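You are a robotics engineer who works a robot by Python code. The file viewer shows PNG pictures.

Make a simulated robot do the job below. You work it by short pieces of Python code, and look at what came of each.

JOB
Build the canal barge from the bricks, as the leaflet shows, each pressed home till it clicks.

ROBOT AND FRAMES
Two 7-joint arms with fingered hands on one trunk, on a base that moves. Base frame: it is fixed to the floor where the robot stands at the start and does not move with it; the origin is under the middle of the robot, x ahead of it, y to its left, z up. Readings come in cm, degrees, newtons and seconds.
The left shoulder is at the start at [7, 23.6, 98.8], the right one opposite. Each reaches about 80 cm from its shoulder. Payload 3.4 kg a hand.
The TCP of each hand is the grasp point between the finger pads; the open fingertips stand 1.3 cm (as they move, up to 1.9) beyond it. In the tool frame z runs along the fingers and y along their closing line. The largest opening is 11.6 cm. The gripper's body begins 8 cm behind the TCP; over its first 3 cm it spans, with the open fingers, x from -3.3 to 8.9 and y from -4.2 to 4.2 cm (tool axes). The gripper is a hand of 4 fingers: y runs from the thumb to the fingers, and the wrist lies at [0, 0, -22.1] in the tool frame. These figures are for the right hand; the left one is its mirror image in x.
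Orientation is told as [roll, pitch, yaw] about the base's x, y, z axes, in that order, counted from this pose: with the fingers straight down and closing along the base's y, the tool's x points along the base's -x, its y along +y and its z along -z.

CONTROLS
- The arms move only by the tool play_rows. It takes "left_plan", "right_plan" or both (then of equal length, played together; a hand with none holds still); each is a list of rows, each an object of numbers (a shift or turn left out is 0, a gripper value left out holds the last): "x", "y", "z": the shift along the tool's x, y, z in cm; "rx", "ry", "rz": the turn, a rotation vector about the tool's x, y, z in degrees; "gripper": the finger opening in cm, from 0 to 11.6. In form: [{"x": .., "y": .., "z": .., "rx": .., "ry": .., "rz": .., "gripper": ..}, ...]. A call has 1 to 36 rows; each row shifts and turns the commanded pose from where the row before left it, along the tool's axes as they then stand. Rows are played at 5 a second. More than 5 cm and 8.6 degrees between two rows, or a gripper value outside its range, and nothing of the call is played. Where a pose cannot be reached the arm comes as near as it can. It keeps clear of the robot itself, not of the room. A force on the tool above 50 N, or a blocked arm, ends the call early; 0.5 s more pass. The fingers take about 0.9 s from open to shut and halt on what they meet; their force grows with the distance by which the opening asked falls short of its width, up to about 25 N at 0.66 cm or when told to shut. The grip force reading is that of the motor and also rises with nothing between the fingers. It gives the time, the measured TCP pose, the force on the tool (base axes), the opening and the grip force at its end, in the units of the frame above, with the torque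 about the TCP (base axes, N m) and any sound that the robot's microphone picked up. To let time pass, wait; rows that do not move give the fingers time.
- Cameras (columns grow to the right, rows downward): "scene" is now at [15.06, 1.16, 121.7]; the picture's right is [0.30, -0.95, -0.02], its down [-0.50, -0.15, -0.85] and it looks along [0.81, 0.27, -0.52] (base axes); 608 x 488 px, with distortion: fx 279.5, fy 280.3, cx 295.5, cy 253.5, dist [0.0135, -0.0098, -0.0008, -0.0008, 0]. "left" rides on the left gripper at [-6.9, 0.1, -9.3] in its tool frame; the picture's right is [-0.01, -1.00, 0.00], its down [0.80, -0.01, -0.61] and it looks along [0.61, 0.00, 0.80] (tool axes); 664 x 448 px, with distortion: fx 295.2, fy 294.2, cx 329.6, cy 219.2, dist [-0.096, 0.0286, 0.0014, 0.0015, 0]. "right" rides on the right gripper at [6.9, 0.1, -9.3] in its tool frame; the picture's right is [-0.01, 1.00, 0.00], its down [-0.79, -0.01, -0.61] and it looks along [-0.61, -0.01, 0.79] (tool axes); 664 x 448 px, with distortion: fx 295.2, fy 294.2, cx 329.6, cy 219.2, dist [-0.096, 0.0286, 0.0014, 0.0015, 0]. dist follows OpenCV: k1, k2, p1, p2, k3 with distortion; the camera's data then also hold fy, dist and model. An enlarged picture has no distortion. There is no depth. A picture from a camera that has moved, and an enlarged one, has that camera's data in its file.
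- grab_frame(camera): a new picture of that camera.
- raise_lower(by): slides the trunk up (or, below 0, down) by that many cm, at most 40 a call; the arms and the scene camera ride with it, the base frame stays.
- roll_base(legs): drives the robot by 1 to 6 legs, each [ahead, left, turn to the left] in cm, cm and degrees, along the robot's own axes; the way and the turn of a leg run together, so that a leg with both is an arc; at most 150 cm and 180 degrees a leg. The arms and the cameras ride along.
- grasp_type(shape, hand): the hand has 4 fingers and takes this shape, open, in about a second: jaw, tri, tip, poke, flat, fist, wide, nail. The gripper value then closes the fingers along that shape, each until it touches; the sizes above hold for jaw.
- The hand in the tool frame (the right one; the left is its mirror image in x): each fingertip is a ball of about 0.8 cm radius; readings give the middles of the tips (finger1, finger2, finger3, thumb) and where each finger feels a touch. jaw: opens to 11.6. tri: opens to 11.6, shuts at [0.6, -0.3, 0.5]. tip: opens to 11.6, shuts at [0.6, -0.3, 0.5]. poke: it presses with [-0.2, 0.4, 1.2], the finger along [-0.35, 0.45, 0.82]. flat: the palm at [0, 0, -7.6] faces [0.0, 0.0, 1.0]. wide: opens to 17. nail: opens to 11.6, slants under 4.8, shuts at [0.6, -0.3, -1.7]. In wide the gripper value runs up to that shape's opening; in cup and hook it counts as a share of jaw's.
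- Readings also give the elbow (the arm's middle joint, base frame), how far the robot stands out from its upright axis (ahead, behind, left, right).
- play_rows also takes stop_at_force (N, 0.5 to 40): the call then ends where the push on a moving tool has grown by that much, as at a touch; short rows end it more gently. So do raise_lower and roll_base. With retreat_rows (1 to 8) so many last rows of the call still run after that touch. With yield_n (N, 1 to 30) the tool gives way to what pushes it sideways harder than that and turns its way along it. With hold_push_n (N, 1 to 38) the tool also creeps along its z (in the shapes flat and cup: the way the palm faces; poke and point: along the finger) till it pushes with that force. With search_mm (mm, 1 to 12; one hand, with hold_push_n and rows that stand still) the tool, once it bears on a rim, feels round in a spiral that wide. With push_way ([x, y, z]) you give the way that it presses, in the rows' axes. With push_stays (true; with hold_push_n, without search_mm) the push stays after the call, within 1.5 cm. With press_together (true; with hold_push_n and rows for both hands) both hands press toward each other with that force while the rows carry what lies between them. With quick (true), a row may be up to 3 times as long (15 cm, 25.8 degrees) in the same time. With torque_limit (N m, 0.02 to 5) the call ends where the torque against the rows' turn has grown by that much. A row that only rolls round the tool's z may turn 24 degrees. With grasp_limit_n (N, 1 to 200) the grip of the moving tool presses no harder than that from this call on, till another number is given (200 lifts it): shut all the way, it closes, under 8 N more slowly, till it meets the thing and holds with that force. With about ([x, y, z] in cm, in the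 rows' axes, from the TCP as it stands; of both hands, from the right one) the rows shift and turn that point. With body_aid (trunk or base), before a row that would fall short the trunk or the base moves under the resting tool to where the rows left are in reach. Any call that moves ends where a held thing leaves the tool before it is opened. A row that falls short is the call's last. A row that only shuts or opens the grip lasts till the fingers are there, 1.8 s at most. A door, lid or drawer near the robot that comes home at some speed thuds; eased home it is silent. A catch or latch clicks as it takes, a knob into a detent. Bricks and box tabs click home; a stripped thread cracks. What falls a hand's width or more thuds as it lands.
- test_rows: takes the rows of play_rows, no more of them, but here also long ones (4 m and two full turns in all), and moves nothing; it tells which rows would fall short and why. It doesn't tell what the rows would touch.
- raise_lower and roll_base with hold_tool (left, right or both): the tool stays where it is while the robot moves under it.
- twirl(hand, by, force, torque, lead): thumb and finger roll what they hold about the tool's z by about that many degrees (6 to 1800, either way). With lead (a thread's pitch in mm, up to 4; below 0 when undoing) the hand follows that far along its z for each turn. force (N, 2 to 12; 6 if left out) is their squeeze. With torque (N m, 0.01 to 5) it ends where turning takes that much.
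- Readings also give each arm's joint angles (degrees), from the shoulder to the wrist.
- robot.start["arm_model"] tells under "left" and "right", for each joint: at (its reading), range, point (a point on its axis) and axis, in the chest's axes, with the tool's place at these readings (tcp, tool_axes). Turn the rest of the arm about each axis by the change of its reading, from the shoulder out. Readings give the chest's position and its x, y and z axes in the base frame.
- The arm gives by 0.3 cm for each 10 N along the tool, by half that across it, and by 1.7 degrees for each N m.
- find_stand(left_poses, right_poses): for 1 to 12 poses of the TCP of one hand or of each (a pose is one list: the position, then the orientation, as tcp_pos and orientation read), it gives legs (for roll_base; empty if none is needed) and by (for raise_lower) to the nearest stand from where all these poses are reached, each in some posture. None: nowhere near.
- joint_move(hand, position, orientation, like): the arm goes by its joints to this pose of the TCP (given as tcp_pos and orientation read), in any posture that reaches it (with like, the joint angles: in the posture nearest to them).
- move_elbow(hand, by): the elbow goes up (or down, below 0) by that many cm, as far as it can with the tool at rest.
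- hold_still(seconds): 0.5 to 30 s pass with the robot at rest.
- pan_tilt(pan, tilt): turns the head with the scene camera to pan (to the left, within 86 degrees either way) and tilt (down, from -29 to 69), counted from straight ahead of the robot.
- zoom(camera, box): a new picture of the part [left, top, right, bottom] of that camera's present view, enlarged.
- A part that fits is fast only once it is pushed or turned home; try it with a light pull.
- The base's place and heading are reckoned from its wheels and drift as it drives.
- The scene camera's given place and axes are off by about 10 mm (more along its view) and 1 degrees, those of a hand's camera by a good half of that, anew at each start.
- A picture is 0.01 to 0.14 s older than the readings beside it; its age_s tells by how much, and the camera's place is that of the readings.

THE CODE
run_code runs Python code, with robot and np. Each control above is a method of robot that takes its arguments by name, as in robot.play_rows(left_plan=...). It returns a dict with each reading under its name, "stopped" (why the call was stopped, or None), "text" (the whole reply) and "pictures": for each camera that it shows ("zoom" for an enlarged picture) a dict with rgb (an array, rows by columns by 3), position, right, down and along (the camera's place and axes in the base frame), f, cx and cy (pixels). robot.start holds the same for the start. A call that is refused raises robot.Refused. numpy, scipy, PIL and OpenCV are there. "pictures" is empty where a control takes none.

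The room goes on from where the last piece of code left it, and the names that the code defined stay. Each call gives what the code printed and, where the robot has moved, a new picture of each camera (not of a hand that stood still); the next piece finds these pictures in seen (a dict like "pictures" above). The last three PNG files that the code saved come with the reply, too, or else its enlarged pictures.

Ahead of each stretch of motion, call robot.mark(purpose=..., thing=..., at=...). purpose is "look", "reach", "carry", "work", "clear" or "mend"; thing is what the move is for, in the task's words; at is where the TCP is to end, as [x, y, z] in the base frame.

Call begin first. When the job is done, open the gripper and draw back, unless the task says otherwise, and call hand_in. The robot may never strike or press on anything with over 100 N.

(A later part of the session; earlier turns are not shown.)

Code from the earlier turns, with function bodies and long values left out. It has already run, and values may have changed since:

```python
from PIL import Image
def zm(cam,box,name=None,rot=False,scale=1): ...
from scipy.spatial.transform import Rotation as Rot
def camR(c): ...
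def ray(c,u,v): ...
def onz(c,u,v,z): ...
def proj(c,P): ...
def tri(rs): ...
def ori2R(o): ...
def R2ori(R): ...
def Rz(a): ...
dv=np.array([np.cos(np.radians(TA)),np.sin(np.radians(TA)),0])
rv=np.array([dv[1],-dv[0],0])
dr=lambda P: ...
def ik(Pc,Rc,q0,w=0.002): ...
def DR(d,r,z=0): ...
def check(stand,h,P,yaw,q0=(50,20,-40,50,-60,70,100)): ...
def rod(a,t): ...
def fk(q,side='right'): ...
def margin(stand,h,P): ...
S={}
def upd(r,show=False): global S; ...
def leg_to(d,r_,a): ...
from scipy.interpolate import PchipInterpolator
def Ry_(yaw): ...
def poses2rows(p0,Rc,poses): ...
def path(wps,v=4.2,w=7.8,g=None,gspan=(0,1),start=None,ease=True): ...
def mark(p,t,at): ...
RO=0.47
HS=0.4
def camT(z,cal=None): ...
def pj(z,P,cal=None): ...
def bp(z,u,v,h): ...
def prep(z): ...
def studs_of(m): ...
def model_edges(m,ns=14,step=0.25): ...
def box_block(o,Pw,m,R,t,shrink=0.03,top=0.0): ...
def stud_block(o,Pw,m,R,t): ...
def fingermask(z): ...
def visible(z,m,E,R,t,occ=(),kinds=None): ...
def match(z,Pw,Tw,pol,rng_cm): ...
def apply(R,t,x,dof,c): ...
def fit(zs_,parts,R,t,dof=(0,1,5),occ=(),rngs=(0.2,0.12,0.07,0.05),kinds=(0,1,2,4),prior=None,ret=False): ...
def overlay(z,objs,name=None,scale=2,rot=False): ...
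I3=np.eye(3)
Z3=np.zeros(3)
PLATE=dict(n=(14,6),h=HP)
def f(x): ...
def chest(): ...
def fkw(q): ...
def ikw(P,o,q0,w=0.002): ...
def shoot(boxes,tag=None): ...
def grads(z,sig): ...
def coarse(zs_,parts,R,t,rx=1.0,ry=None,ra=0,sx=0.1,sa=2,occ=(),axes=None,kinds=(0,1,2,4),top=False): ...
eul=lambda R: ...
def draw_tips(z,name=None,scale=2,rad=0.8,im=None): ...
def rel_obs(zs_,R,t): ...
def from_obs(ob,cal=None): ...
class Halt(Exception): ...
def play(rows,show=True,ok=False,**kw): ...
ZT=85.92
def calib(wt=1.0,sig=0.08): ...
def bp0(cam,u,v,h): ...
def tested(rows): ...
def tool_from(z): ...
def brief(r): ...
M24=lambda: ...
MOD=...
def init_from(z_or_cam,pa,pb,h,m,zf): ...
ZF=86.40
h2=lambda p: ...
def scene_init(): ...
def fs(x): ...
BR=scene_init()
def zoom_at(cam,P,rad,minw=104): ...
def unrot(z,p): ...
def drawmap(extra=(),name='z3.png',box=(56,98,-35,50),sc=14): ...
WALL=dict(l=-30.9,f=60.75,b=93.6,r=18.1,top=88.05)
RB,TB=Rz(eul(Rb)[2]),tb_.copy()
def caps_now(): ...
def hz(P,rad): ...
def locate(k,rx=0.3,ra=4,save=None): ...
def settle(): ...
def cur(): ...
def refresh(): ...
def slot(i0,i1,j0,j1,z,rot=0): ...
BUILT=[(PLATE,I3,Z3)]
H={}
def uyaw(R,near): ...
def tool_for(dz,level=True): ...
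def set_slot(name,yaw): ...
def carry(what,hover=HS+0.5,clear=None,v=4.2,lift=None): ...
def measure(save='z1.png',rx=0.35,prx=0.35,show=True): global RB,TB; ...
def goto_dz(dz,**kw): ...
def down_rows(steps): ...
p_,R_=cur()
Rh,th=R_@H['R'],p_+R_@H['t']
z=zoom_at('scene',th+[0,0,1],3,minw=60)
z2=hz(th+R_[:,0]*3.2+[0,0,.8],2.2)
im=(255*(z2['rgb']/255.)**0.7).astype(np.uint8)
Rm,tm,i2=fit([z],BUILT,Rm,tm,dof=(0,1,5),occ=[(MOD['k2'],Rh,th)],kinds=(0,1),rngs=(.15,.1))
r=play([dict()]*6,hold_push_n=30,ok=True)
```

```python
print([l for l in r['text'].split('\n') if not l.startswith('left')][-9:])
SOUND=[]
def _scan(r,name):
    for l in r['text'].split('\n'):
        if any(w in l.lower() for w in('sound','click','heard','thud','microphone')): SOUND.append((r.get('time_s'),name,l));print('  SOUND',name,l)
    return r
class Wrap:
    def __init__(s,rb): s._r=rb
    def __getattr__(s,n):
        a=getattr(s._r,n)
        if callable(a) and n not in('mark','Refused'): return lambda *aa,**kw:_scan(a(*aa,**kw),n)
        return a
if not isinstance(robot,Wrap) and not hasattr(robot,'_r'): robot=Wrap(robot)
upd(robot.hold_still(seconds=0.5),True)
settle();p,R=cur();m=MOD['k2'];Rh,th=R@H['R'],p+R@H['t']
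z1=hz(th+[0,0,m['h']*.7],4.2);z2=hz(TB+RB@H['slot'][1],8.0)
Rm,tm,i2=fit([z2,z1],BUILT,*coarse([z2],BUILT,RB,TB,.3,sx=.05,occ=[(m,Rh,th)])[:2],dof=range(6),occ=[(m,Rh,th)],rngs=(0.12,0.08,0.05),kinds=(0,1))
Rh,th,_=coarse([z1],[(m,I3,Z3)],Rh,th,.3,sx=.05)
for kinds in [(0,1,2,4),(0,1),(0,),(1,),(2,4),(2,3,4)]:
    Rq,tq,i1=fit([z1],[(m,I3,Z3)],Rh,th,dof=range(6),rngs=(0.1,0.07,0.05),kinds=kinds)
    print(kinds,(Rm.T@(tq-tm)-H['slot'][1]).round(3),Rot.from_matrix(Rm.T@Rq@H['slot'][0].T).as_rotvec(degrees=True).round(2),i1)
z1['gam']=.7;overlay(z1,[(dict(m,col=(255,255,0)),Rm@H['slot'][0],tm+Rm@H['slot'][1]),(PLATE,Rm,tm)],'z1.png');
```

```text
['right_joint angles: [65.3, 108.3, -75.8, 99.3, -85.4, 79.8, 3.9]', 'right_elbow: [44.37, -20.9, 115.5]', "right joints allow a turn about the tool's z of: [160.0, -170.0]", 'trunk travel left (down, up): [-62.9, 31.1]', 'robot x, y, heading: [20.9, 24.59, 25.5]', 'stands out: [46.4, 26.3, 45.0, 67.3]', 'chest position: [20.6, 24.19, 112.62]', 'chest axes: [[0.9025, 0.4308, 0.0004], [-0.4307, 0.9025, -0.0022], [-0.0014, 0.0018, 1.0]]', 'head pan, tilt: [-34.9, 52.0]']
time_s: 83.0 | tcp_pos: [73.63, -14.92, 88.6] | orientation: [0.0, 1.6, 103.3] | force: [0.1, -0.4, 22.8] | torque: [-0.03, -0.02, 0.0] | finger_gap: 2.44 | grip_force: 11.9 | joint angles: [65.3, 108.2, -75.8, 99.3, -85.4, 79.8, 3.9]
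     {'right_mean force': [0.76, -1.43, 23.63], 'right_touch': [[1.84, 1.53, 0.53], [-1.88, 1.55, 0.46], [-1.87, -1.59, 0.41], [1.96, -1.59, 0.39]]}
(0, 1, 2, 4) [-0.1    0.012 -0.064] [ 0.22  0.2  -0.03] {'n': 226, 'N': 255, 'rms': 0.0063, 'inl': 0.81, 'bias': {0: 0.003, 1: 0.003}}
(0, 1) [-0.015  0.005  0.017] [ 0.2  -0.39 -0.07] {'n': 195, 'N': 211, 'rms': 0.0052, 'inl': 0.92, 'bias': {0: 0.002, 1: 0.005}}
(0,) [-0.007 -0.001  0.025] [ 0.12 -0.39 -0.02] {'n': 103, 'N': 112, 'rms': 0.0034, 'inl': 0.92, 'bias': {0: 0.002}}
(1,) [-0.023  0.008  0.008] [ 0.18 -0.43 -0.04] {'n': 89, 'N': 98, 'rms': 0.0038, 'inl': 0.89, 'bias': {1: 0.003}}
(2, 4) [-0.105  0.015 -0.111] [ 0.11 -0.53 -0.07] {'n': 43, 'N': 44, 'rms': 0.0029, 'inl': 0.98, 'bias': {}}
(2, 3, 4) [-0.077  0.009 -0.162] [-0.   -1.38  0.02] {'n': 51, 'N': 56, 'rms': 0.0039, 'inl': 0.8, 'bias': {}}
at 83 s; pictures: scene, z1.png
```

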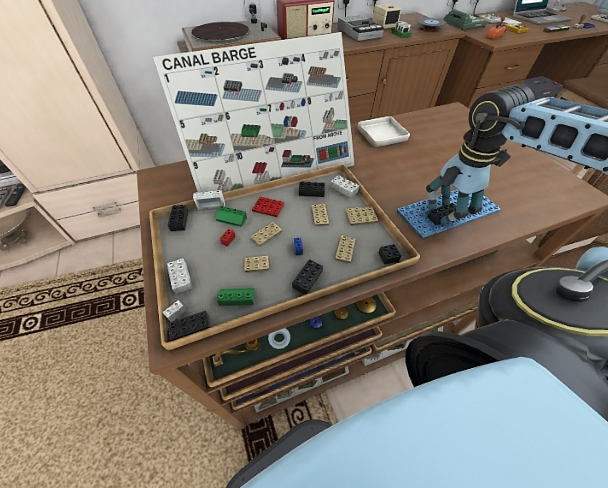

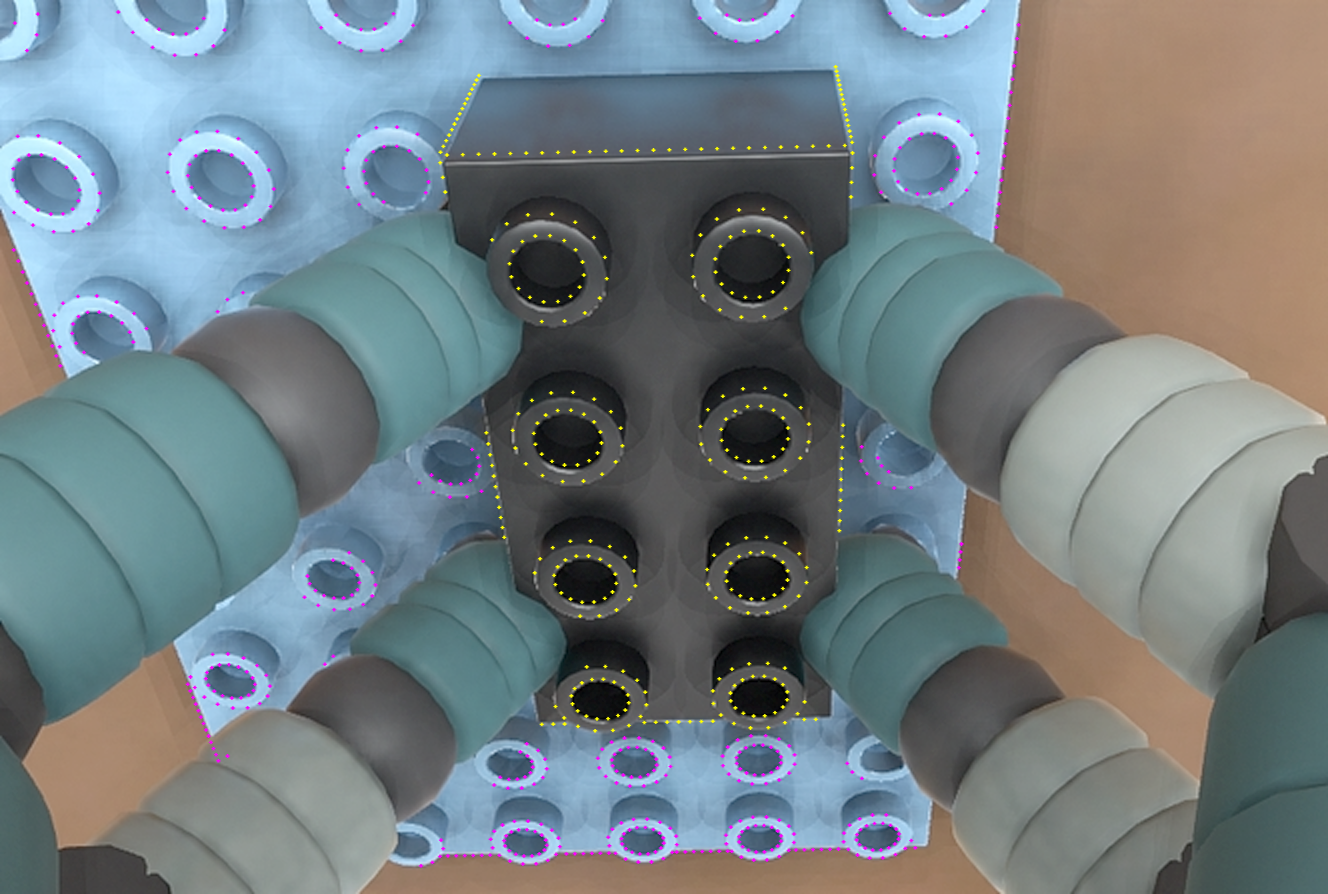

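```python
GAP=0.03
r=play([dict()]*8,hold_push_n=35,ok=True);print(S['right_fingertips'])
print([l for l in r['text'].split('\n') if not l.startswith('left')])
measure(rx=.15,prx=.2)
```

```text
time_s: 84.8 | tcp_pos: [73.6, -15.06, 88.46] | orientation: [-0.3, 1.4, 103.3] | force: [1.1, -3.4, 34.3] | torque: [0.01, -0.02, 0.05] | finger_gap: 2.59 | grip_force: 11.5 | joint angles: [65.1, 108.2, -76.2, 99.0, -85.2, 78.9, 3.7]
     {'right_mean force': [1.13, -2.75, 33.64], 'right_touch': [[1.91, 1.56, 0.38], [-2.06, 1.57, 0.55], [-1.9, -1.7, 0.35], [1.88, -1.73, 0.45]], 'heard': 'click'}
[[1.88, 1.85, 0.39], [-1.94, 1.9, 0.34], [-1.84, -1.82, 0.42], [2.01, -2.05, 0.41]]
['time_s: 84.8', 'right_tcp_pos: [73.6, -15.06, 88.46]', 'right_orientation: [-0.3, 1.4, 103.3]', 'right_contact_force: [1.1, -3.4, 34.3]', 'right_mean force: [1.13, -2.75, 33.64]', 'right_wrist_torque: [0.01, -0.02, 0.05]', 'right_finger_gap: 2.59', 'right_grip_force: 11.5', 'right_shape: tip', 'right_fingertips: [[1.88, 1.85, 0.39], [-1.94, 1.9, 0.34], [-1.84, -1.82, 0.42], [2.01, -2.05, 0.41]]', 'right_touch: [[1.91, 1.56, 0.38], [-2.06, 1.57, 0.55], [-1.9, -1.7, 0.35], [1.88, -1.73, 0.45]]', 'right_joint angles: [65.1, 108.2, -76.2, 99.0, -85.2, 78.9, 3.7]', 'right_elbow: [44.31, -20.56, 115.3]', "right joints allow a turn about the tool's z of: [160.0, -170.0]", 'trunk travel left (down, up): [-62.9, 31.1]', 'robot x, y, heading: [20.9, 24.59, 25.5]', 'stands out: [46.3, 26.3, 45.3, 67.3]', 'chest position: [20.51, 24.4, 112.7]', 'chest axes: [[0.9024, 0.4308, 0.0014], [-0.4308, 0.9024, -0.0035], [-0.0027, 0.0026, 1.0]]', 'head pan, tilt: [-34.9, 52.0]', 'heard: click']
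in hand [ 0.13 -0.06  1.83] (was [ 0.06 -0.04  2.1 ] ) fit 0.89 240 | plate [ 76.13 -17.9   86.03] [ -0.04   0.   -75.98] fit 0.84 1018
  brick vs slot (plate axes): shift [-0.042  0.006 -0.035] turn [ 0.08  0.17 -0.03]
at 85 s; pictures: scene, left, z1.png
```

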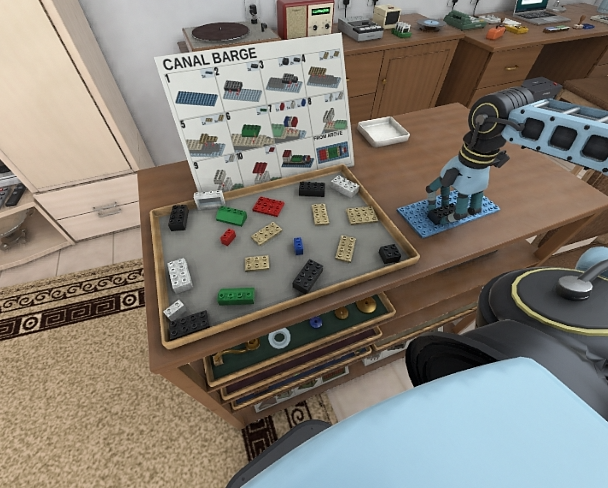

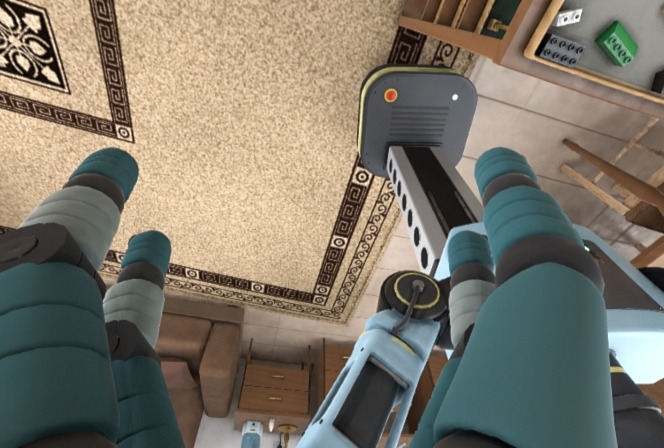

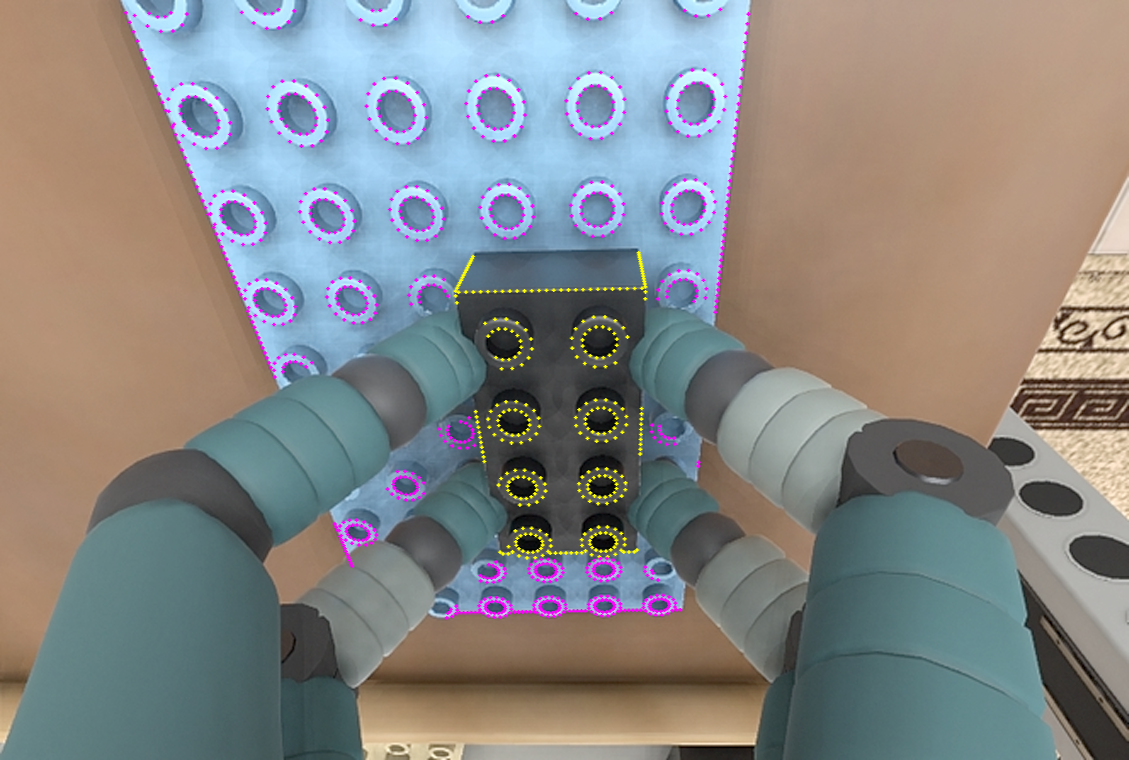

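```python
p_,R_=cur();mark('clear','black 2x4 brick',p_+[0,0,4])
play(down_rows([-0.55,-0.4]))
play([dict(gripper=4.2)]+down_rows([-1.2,-2.2]))
BUILT.append((MOD['k2'],)+H['slot'])
def boxdist(P,m,R,t,studs=True):
    q=(P-t)@R;h=np.array([m['n'][0]*.8-GAP,m['n'][1]*.8-GAP])
    d=np.c_[np.maximum(np.abs(q[:,:2])-h,0),np.maximum(q[:,2]-m['h'],0)];D=np.linalg.norm(d,axis=1)
    if m.get('slope'):
        a=np.arctan2(m['h']-.35,1.6);D=np.maximum(D,-(q[:,1])*np.sin(a)+(q[:,2]-m['h'])*np.cos(a))
    if studs:
        rr=np.linalg.norm(q[:,None,:2]-studs_of(m)[None],axis=2).min(1)
        D=np.minimum(D,np.hypot(np.maximum(rr-RO,0),np.maximum(np.abs(q[:,2]-m['h']-HS/2)-HS/2,0)))
    return D
def walldist(P):
    d=P@dv;r_=P@rv;dz=np.maximum(P[:,2]-WALL['top'],0);W=WALL;D=np.full(len(P),99.)
    bk=W['b']-0.012*(r_+6)
    for (d0,d1,r0,r1) in [(W['f']-.55,W['f'],W['l']-.5,W['r']+.5),(bk,bk+.55,W['l']-.5,W['r']+.5),(W['f']-.5,W['b']+.5,W['l']-.55,W['l']),(W['f']-.5,W['b']+.5,W['r'],W['r']+.55)]:
        D=np.minimum(D,np.sqrt(np.maximum(np.maximum(d0-d,d-d1),0)**2+np.maximum(np.maximum(r0-r_,r_-r1),0)**2+dz**2))
    return D
def finger_pts(g):
    P=[];rad=[]
    for x in(1.9,-1.9):
        for sg in(1,-1):
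            y=g/2+.8;A=np.array([x,sg*y,.48]);B=np.array([x,sg*(y*.55+3.0),-3.6])
            for s_ in(0,.25,.5,.75,1): P.append(A+(B-A)*s_);rad.append(.8+.3*s_)
    return np.array(P),np.array(rad)
def clearance(P,R,gaps,skip=(),model=False):
    out={}
    for n_,g in enumerate(gaps):
        q,rad=finger_pts(g);W=q@R.T+P
        obs=[(k,MOD[k],)+BR[k] for k in BR if np.linalg.norm(BR[k][1]-P)<13 and not(k in skip and n_>0)]
        if model: obs+=[('built%d'%a,m,RB@Rl,TB+RB@tl) for a,(m,Rl,tl) in enumerate(BUILT)]
        for k,m,Rk,t in obs: out[k]=min(out.get(k,9),float((boxdist(W,m,Rk,t)-rad).min()))
        out['wall']=min(out.get('wall',9),float((walldist(W)-rad).min()))
    return {k:round(v,2) for k,v in sorted(out.items(),key=lambda kv:kv[1])[:4]}
def grasp_pose(k,yaw,pair,zc=1.5,tilt=0,lat=0,axial=0,at=None):
    R,c=BR[k];Rt=Ry_(yaw)@Rot.from_euler('y',tilt,degrees=True).as_matrix();R0t=Ry_(yaw)
    C=c+[0,0,zc]+R0t[:,0]*lat+R0t[:,1]*axial
    if MOD[k].get('slope'): C=C+R[:,1]*(0.35 if at is None else at)
    return C-Rt@np.array([1.9*pair,0,.48]),Rt
for dl in(-8,-4,0,4,8):
    for lat in(0,.3):
        print(dl,lat,clearance(*grasp_pose('k4',50+dl,1,lat=lat),[7.0,5.6],skip=['k4']))
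print('k5',clearance(*grasp_pose('k5',166.8,1),[7.4,5.6],skip=['k5']))
```

```text
time_s: 85.6 | tcp_pos: [73.63, -15.04, 88.55] | orientation: [0.1, 1.3, 103.4] | force: [-1.6, 1.4, 9.0] | torque: [-0.03, 0.02, 0.0] | finger_gap: 2.55 | grip_force: 11.6 | joint angles: [65.0, 108.6, -75.6, 99.8, -85.1, 79.6, 4.0]
     {'right_touch': [[1.9, 1.48, 0.4], [-1.93, 1.58, 0.39], [-1.92, -1.61, 0.4], [1.9, -1.59, 0.4]]}
time_s: 88.6 | tcp_pos: [73.63, -15.19, 91.19] | orientation: [0.2, 1.2, 103.3] | force: [0.2, 0.5, 1.1] | torque: [0.01, 0.0, -0.01] | finger_gap: 4.24 | grip_force: 0.0 | joint angles: [65.5, 109.2, -71.3, 99.5, -84.2, 84.5, 3.6]
-8 0 {'b12': -0.07, 'k4': 0.29, 'wall': 0.86, 'tc': 2.69}
-8 0.3 {'b12': 0.23, 'k4': 0.25, 'wall': 0.6, 'tc': 2.58}
-4 0 {'b12': -0.36, 'k4': 0.32, 'wall': 0.61, 'tc': 2.83}
-4 0.3 {'b12': -0.07, 'k4': 0.3, 'wall': 0.35, 'tc': 2.68}
0 0 {'b12': -0.41, 'k4': 0.33, 'wall': 0.36, 'tc': 3.01}
0 0.3 {'b12': -0.22, 'wall': 0.12, 'k4': 0.33, 'tc': 2.82}
4 0 {'b12': -0.39, 'wall': 0.13, 'k4': 0.32, 'tc': 3.21}
4 0.3 {'b12': -0.21, 'wall': -0.1, 'k4': 0.3, 'tc': 3.0}
8 0 {'b12': -0.33, 'wall': -0.09, 'k4': 0.29, 'tc': 3.44}
8 0.3 {'wall': -0.3, 'b12': -0.17, 'k4': 0.25, 'tc': 3.21}
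k5 {'tb': 0.44, 'k5': 0.53, 'w2': 1.06, 'r34': 1.56}
at 89 s; pictures: scene, right, left
```

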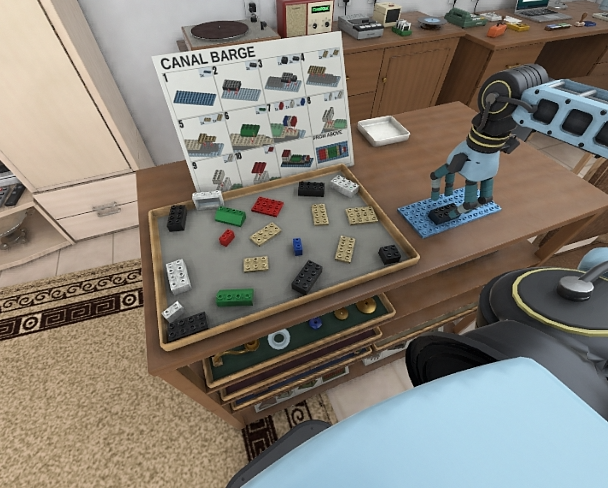

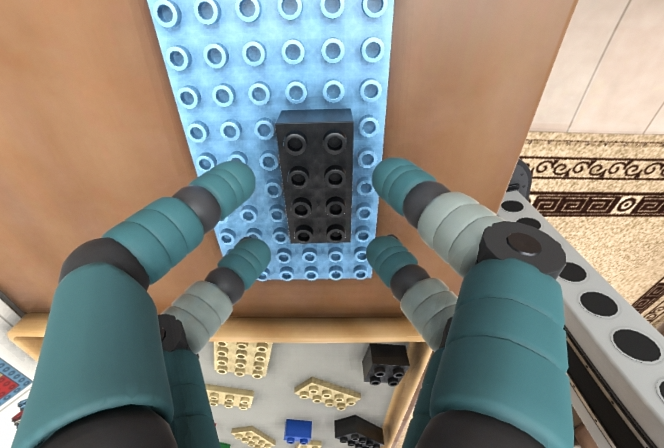

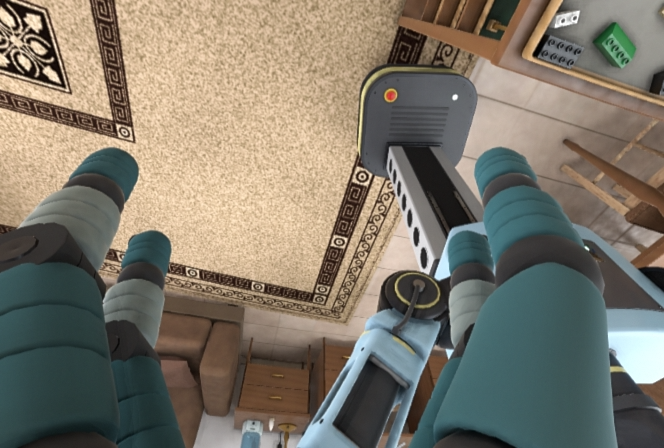

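```python
def model_top(): return max(ZT+tl[2]+m['h']+HS for m,_,tl in BUILT)
def yaw_now(R=None):
    o=R2ori(cur()[1] if R is None else R);o[2]=(o[2]+30)%360-30;return o
def approach_rows(P,R,yaw,gap,start=None,hover=3.3,gspan=(0.1,1)):
    p,Rc=cur() if start is None else start
    o0=yaw_now(Rc);o=uyaw(R,yaw);Ph=P+[0,0,hover];u=Ph-p;u[2]=0;L=np.linalg.norm(u);u/=L
    zc=max(92.6,model_top()+2.4 if np.dot(p,rv)>18 else 0,p[2]);wps=[]
    if zc-p[2]>1.6: wps.append((p+u*.2+[0,0,(zc-p[2])*.7],o0))
    w=p+u*min(5,L*.3);w[2]=zc+.3;wps.append((w,o0+(o-o0)*.12))
    w=Ph-u*min(5,L*.3);w[2]=max(92.8,Ph[2]+.8);wps.append((w,o0+(o-o0)*.92));wps.append((Ph,o))
    return path(wps,g=gap,gspan=gspan,start=(p,Rc))
_path=path
def path(wps,v=4.2,w=7.8,g=None,gspan=(0,1),start=None,ease=True):
    p0,Rc=cur() if start is None else start
    o0=yaw_now(Rc);y=wps[0][1][2] if np.ndim(wps[0][1]) else wps[0][1]
    o0[2]=y+(o0[2]-y+180)%360-180
    X=np.array([np.r_[p0,o0]]+[np.r_[P,(o if np.ndim(o) else [0,0,o])] for P,o in wps],float)
    def cost(Y):
        Rr=Rot.from_euler('xyz',Y[:,3:],degrees=True);a=np.degrees((Rr[:-1].inv()*Rr[1:]).magnitude())
        return np.maximum(np.linalg.norm(np.diff(Y[:,:3],axis=0),axis=1)/v,a/w)
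    t=np.r_[0,np.cumsum(cost(X)+1e-3)]
    f=PchipInterpolator(t,X) if len(X)>2 else (lambda s:X[0]+np.outer(s/t[-1],X[1]-X[0]))
    tt=np.linspace(0,t[-1],600);c=np.r_[0,np.cumsum(cost(f(tt))+1e-9)];L=c[-1];n=max(1,int(np.ceil(L)));wt=np.ones(n)
    if ease and L>1.2: n=int(np.ceil(L+0.9));wt=np.ones(n);wt[0]=.6;wt[-1]=.5
    Z=f(np.interp(np.cumsum(wt)/wt.sum()*L,c,tt))
    return poses2rows(p0,Rc,[(z[:3],ori2R(z[3:]),g if (g is not None and (i+1)/n>gspan[0]) else None) for i,z in enumerate(Z)])
NAME={'k':'black 2x4 brick','k22':'black 2x2 brick','w1':'white 2x4 brick','w2':'white 2x4 brick','w12':'white 1x2 brick','r12':'red 1x2 brick','b12':'blue 1x2 brick','win':'window','g':'green slope','r34':'red 3x4 plate','t34':'tan 3x4 plate','t23':'tan 2x3 plate','t':'tan 2x4 plate'}
nm=lambda k:NAME.get(k,NAME.get(k[0]))
PLAN={}
def approach(k,yaw,pair,gap,pre=(),start=None,hover=3.3,**kw):
    PLAN.clear();PLAN.update(k=k,dyaw=yaw-eul(BR[k][0])[2],yaw=yaw,pair=pair,gap=gap,kw=kw)
    P,R=grasp_pose(k,yaw,pair,**kw);mark('reach',nm(k),P)
    play(tested(list(pre)+approach_rows(P,R,yaw,gap,start,hover)))
def replan(save='z1.png',**lk):
    settle();k=PLAN['k'];R,c=locate(k,save=save,**lk);y=eul(R)[2]+PLAN['dyaw'];y=PLAN['yaw']+(y-PLAN['yaw']+180)%360-180
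    P,Rt=grasp_pose(k,y,PLAN['pair'],**PLAN['kw']);PLAN['P'],PLAN['o']=P,uyaw(Rt,y)
    print('clearance',clearance(P,Rt,[PLAN['gap']]))
approach('k4',41,1,7.1,lat=0.15)
settle();locate('b12');replan()
```

```text
time_s: 92.0 | tcp_pos: [63.17, 19.66, 91.59] | orientation: [0.0, 0.0, 41.0] | force: [-0.2, 0.3, 0.2] | torque: [0.0, -0.01, -0.01] | finger_gap: 7.05 | grip_force: 0.2 | joint angles: [68.9, 66.4, -65.1, 131.1, -92.8, 99.5, 137.1]
located b12 [69.682 19.362 86.4  ] 179.66 moved [0.06 0.16 0.  ] 0.84 0.86 67
located k4 [61.912 18.672 86.4  ] 139.74 moved [-0.01  0.18  0.  ] 0.91 0.78 260
clearance {'b12': 0.23, 'k4': 0.3, 'wall': 0.81, 'tc': 2.73}
at 92 s; pictures: scene, right, z1.png
```

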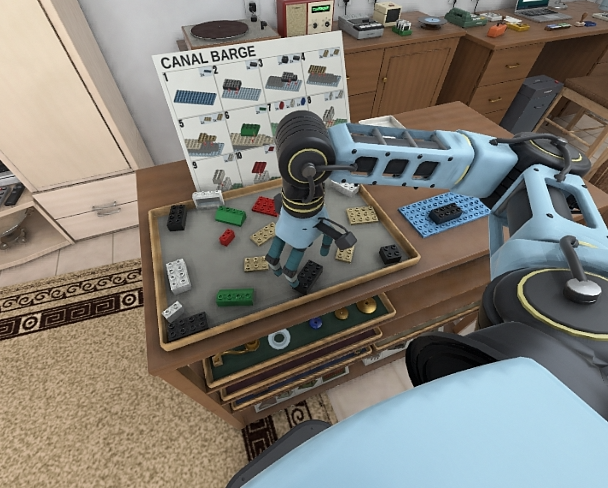

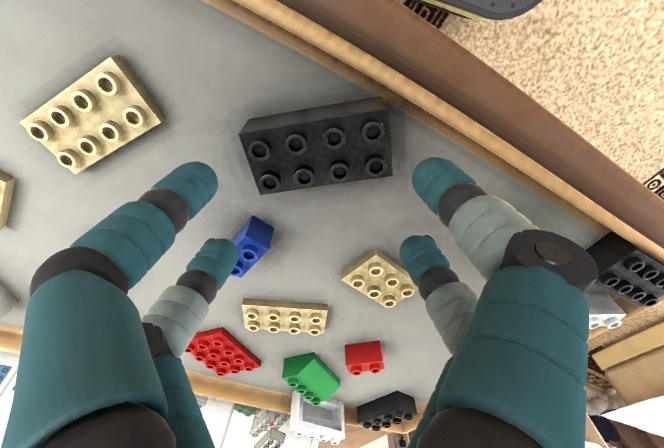

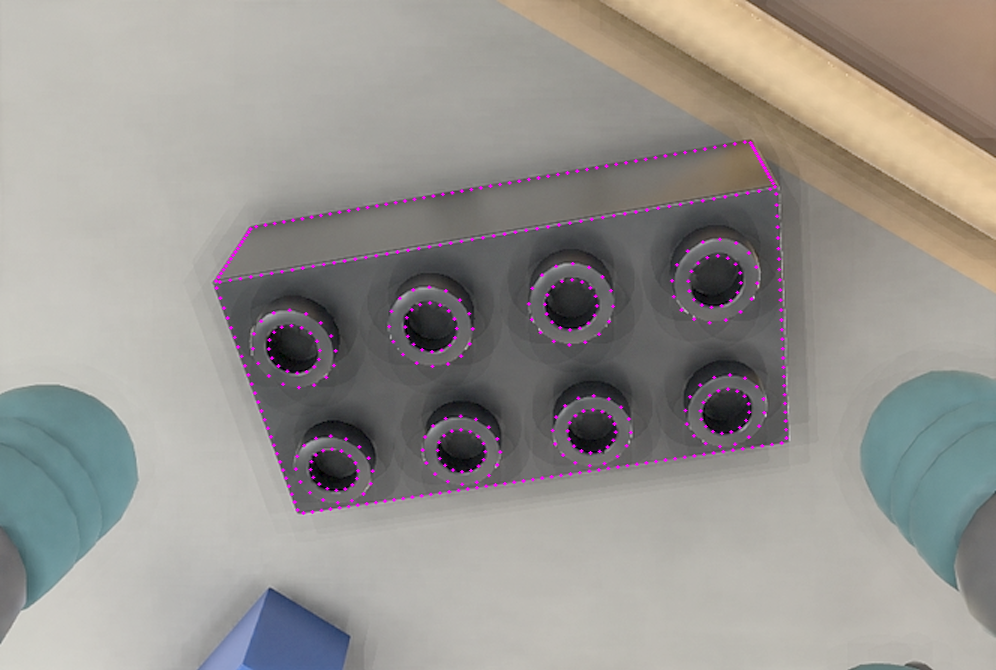

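```python
def descend_rows():
    p,R=cur();P,o=PLAN['P'],PLAN['o'];Rt=ori2R(o);h=p[2]-P[2]
    return poses2rows(p,R,[(P+[0,0,h*s_],Rt,None) for s_ in(.75,.4,.12,0)])
def inhand(save='z1.png',rx=0.4,ra=10,R0=None,t0=None,show=True):
    settle();p,R=cur();m=MOD[H['k']];P_=[(m,I3,Z3)];Rh,th=R@H['R'],p+R@H['t']
    z=hz(th+[0,0,m['h']*.7],max(m['n'])*.8+1.2);best=None
    for dz in(0,-.2,.2):
        Ra,ta,s1=coarse([z],P_,Rh,th+[0,0,dz],rx,ra=ra,sa=2,sx=0.07)
        Ra,ta,i1=fit([z],P_,Ra,ta,dof=range(6),rngs=(0.15,0.1,0.07,0.05))
        if best is None or i1['inl']>best[2]['inl']: best=(Ra,ta,i1)
        if i1['inl']>.75: break
    Rh,th,i1=best;H['R'],H['t']=R.T@Rh,R.T@(th-p)
    print('in hand',H['t'].round(2),'world',th.round(2),eul(Rh),'fit',i1['inl'],i1['n'],'tips',S['right_fingertips'])
    if save:
        if H['k'][0]=='k': z['gam']=.7
        overlay(z,[(m,Rh,th)],save,scale=1.5)
    if i1['inl']<.45: raise Halt('poor fit')
def took():
    k=PLAN['k'];R,c=BR.pop(k);p,Rt=PLAN['P'],ori2R(PLAN['o']);H.clear();H.update(k=k,R=Rt.T@R,t=Rt.T@(c-p))
play(descend_rows()+[dict(gripper=6.2),dict(gripper=4.6)],grasp_limit_n=15)
took();inhand();print(cur()[0]-PLAN['P'])
```

```text
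time_s: 94.6 | tcp_pos: [63.14, 19.73, 88.36] | orientation: [0.0, 0.1, 41.2] | force: [-0.7, -0.4, 2.4] | torque: [0.05, 0.14, 0.05] | finger_gap: 4.61 | grip_force: 13.2 | joint angles: [64.3, 66.1, -68.3, 130.3, -98.9, 95.1, 136.2]
     {'right_mean force': [0.0, -0.53, 3.18]}
in hand [1.79 0.02 1.98] world [61.74 18.66 86.44] [  0.29  -0.05 132.57] fit 0.8 232 tips [[1.94, 3.53, 0.46], [-1.89, 1.96, 0.35], [-1.89, -2.1, 0.39], [1.82, -3.37, 0.44]]
[-0.121  0.01   0.032]
at 95 s; pictures: scene, right, z1.png
```

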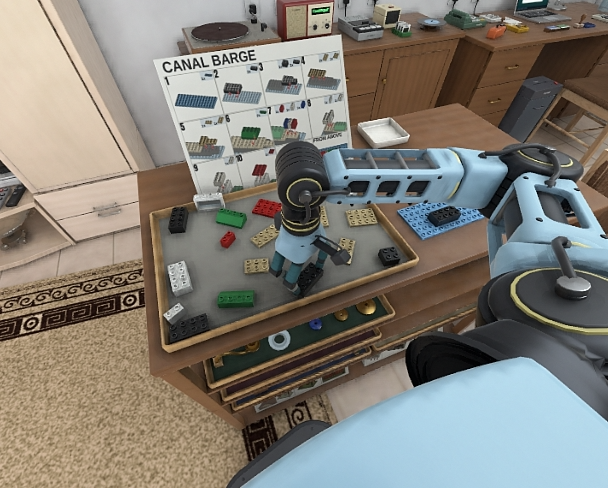

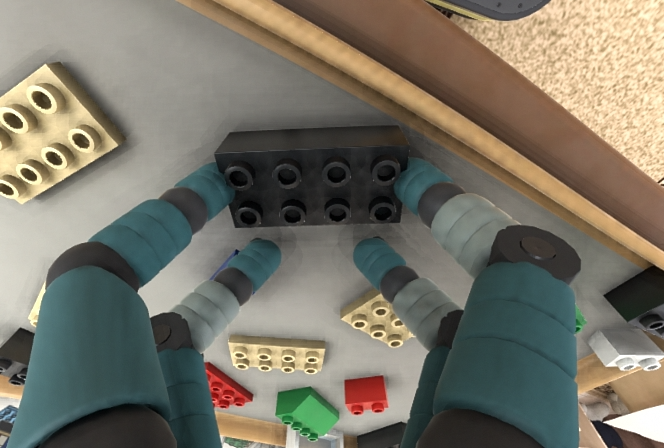

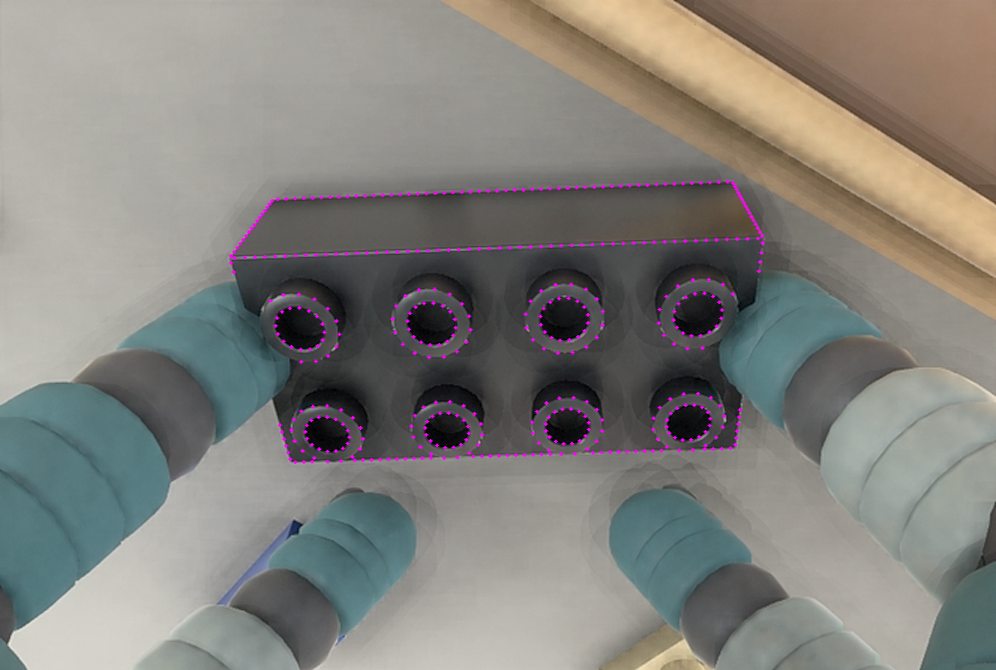

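```python
def carry(hover=HS+0.5,clear=None,v=4.2,side=None):
    p,R=cur();o0=yaw_now()
    P,o=tool_for(hover)
    if side is not None: P=P+RB@np.array(side,float)
    mark('carry',nm(H['k']),tool_for(0)[0])
    top=max(ZF+2.4+1.5,model_top()+1.2) if clear is None else clear
    zc=top+(p[2]-(p+R@H['t'])[2]);u=P-p;u[2]=0;L=np.linalg.norm(u);u/=L
    w1=p+u*0.15;w1[2]=p[2]+min(3.0,0.65*(zc-p[2]));w2=p+u*min(5,L*.3);w2[2]=zc+.3
    w3=P-u*min(4,L*.3);w3[2]=max(zc+.3,P[2]+2.0);w4=P.copy();w4[2]=max(P[2]+1.0,min(w3[2]-.6,P[2]+2.2))
    wps=[(w1,o0),(w2,o0+(o-o0)*.15),(w3,o0+(o-o0)*.92),(w4,o)]
    rows=path(wps,v=v);rows+=poses2rows(w4,ori2R(o),[(w4+(P-w4)*s_,ori2R(o),None) for s_ in(0.45,0.8,1.0)])
    play(tested(rows))
set_slot('B',13);print(H['yaw'])
carry(hover=2.6)
inhand(save=None,ra=2);measure()
```

```text
12.518449327980619
time_s: 98.5 | tcp_pos: [78.8, -14.1, 91.21] | orientation: [0.0, -0.4, 12.3] | force: [-0.2, 0.3, -1.0] | torque: [0.01, -0.01, 0.03] | finger_gap: 4.61 | grip_force: 0.3 | joint angles: [62.9, 98.7, -66.7, 87.5, -86.0, 86.2, 92.8]
     {'right_touch': [[1.88, 3.23, 0.49], None, None, [1.83, -3.09, 0.44]]}
in hand [1.79 0.16 2.06] world [ 76.81 -14.43  89.04] [ -0.12  -0.62 102.68] fit 0.83 237 tips [[1.89, 3.65, 0.53], [-1.88, 2.44, 0.36], [-1.88, -2.6, 0.53], [1.83, -3.44, 0.5]]
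in hand [1.79 0.16 2.06] (was [1.79 0.16 2.06] ) fit 0.86 245 | plate [ 75.89 -17.98  85.96] [ -0.06   0.02 -76.2 ] fit 0.74 1429
  brick vs slot (plate axes): shift [-0.028  0.131  2.446] turn [ 0.15  0.59 -1.13]
at 99 s; pictures: scene, right, z1.png
```

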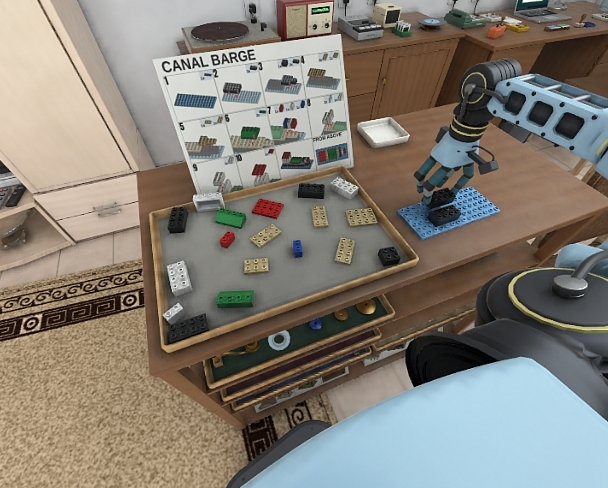

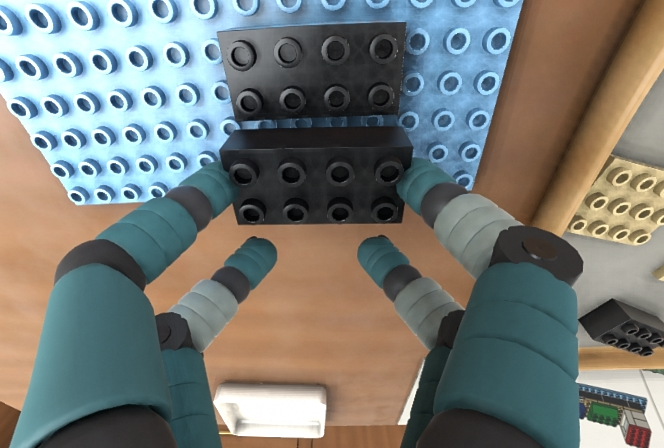

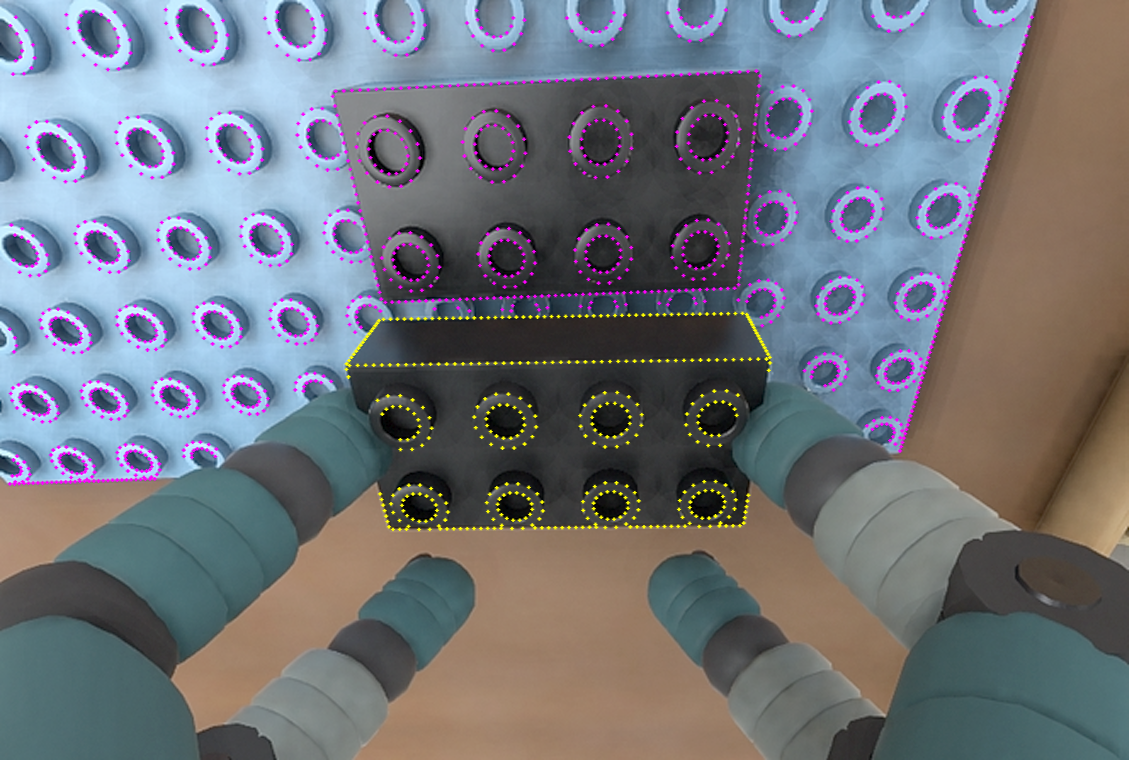

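```python
def lower_rows(seq):
    """seq: list of (dz, (sx,sy)) in plate axes"""
    p,R=cur();poses=[]
    for dz,sd in seq:
        P,o=tool_for(dz);poses.append((P+RB@np.array([sd[0],sd[1],0.]),ori2R(o),None))
    return poses2rows(p,R,poses)
rows=lower_rows([(2.2,(0,.2)),(1.4,(0,.2)),(.8,(0,.15)),(.6,(0,.08))])
play(rows+[dict(gripper=0)],grasp_limit_n=18)
inhand(save=None,ra=2);measure()
```

```text
time_s: 100.4 | tcp_pos: [78.56, -14.17, 89.22] | orientation: [-0.4, 0.0, 13.3] | force: [0.6, -1.1, 0.2] | torque: [0.01, 0.01, -0.03] | finger_gap: 3.91 | grip_force: 18.3 | joint angles: [61.4, 98.3, -68.3, 87.7, -86.2, 83.3, 92.3]
     {'right_touch': [[1.89, 3.46, 0.43], None, None, [1.78, -2.89, 0.43]]}
in hand [1.81 0.24 1.99] world [ 76.79 -14.21  87.39] [  0.3    0.5  103.91] fit 0.82 231 tips [[1.89, 3.65, 0.53], [-1.95, 0.73, -0.21], [-1.86, -0.63, -0.25], [1.81, -3.09, 0.34]]
in hand [1.81 0.24 1.99] (was [1.81 0.24 1.99] ) fit 0.85 238 | plate [ 75.96 -17.89  86.01] [  0.02   0.09 -76.12] fit 0.74 1268
  brick vs slot (plate axes): shift [-0.172  0.088  0.736] turn [-0.22 -0.61  0.03]
at 100 s; pictures: scene, right, z1.png
```

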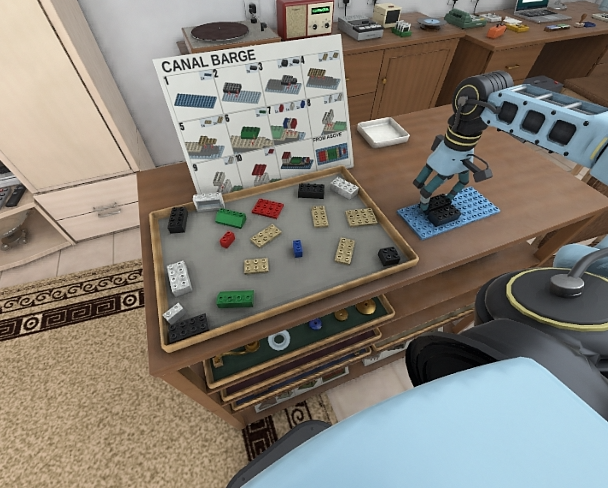

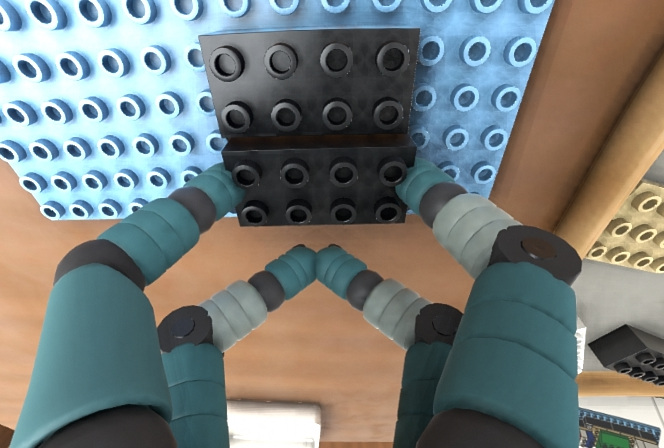

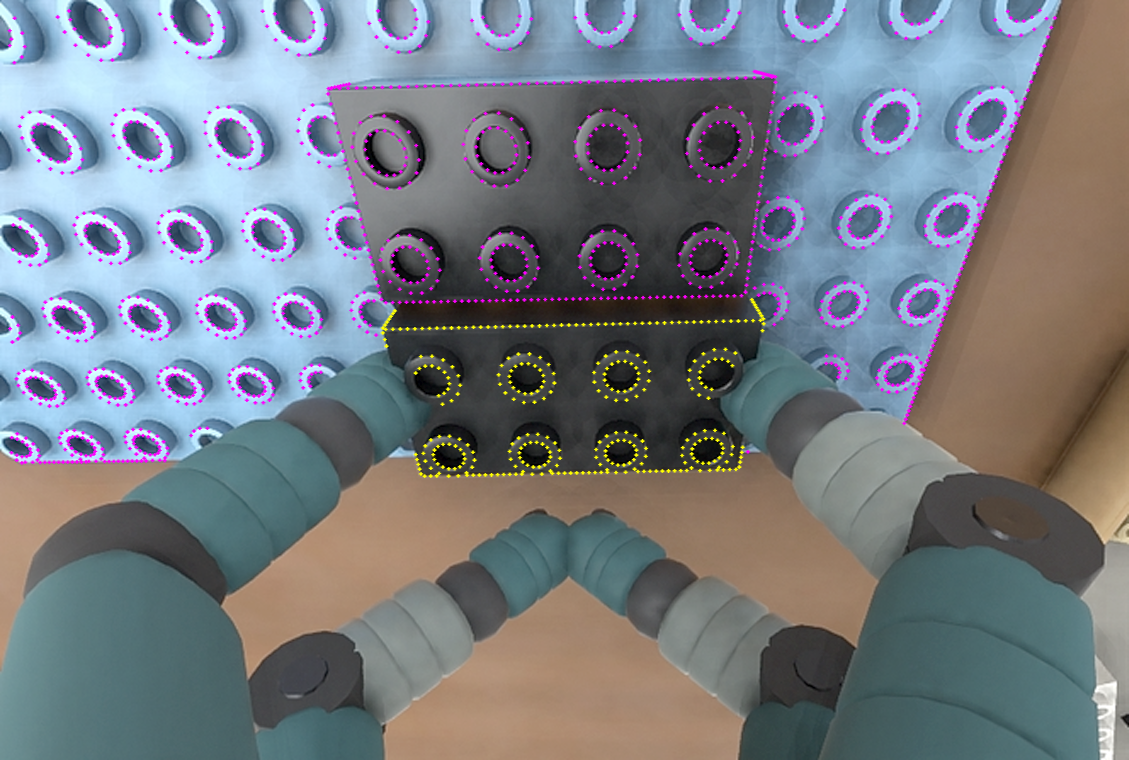

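```python
def align(dz=0.42,tol=0.085):
    for it in range(3):
        goto_dz(dz,show=False);e,er=measure(None,rx=.12,prx=.25)
        if np.abs(e[:2]).max()<tol and abs(er[2])<1.0: return
    raise Halt('not aligned')
def press(F=34,n=10):
    mark('work',nm(H['k']),tool_for(0)[0]);p,R=cur()
    r=play([dict()]*n,hold_push_n=F,push_way=[float(v) for v in R.T@(-RB[:,2])],ok=True);print('   tips',S['right_fingertips'])
    return r.get('heard')
align()
heard=press();print(heard)
inhand(save=None,ra=0,rx=.2);measure(rx=.12,prx=.3)
```

```text
in hand [1.81 0.24 1.99] (was [1.81 0.24 1.99] ) fit 0.84 232 | plate [ 75.98 -17.95  86.02] [ -0.01   0.12 -76.12] fit 0.74 1278
  brick vs slot (plate axes): shift [-0.032 -0.05   0.452] turn [-0.16 -0.22 -0.03]
time_s: 103.4 | tcp_pos: [78.47, -14.22, 88.32] | orientation: [0.2, 0.2, 13.2] | force: [5.9, -2.2, 40.4] | torque: [0.03, 0.76, 0.03] | finger_gap: 4.07 | grip_force: 17.9 | joint angles: [60.0, 97.1, -69.3, 85.3, -85.2, 81.5, 90.8]
     {'right_mean force': [2.82, -1.32, 21.64], 'right_touch': [[1.99, 3.38, 0.76], None, None, [1.9, -3.27, 0.52]], 'heard': 'click'}
   tips [[1.88, 3.37, 0.33], [-1.93, 0.61, -0.15], [-1.99, -0.57, -0.1], [1.84, -3.3, 0.31]]
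click
in hand [1.76 0.06 1.64] world [ 76.67 -14.4   86.64] [  0.16   0.05 104.01] fit 0.8 223 tips [[1.88, 3.37, 0.33], [-1.93, 0.61, -0.15], [-1.99, -0.57, -0.1], [1.84, -3.3, 0.31]]
in hand [1.76 0.06 1.64] (was [1.76 0.06 1.64] ) fit 0.83 234 | plate [ 75.91 -17.89  86.  ] [ -0.01   0.02 -75.89] fit 0.76 1266
  brick vs slot (plate axes): shift [-0.005 -0.018  0.   ] turn [-0.26 -0.   -0.06]
at 103 s; pictures: scene, right, left, z1.png
```

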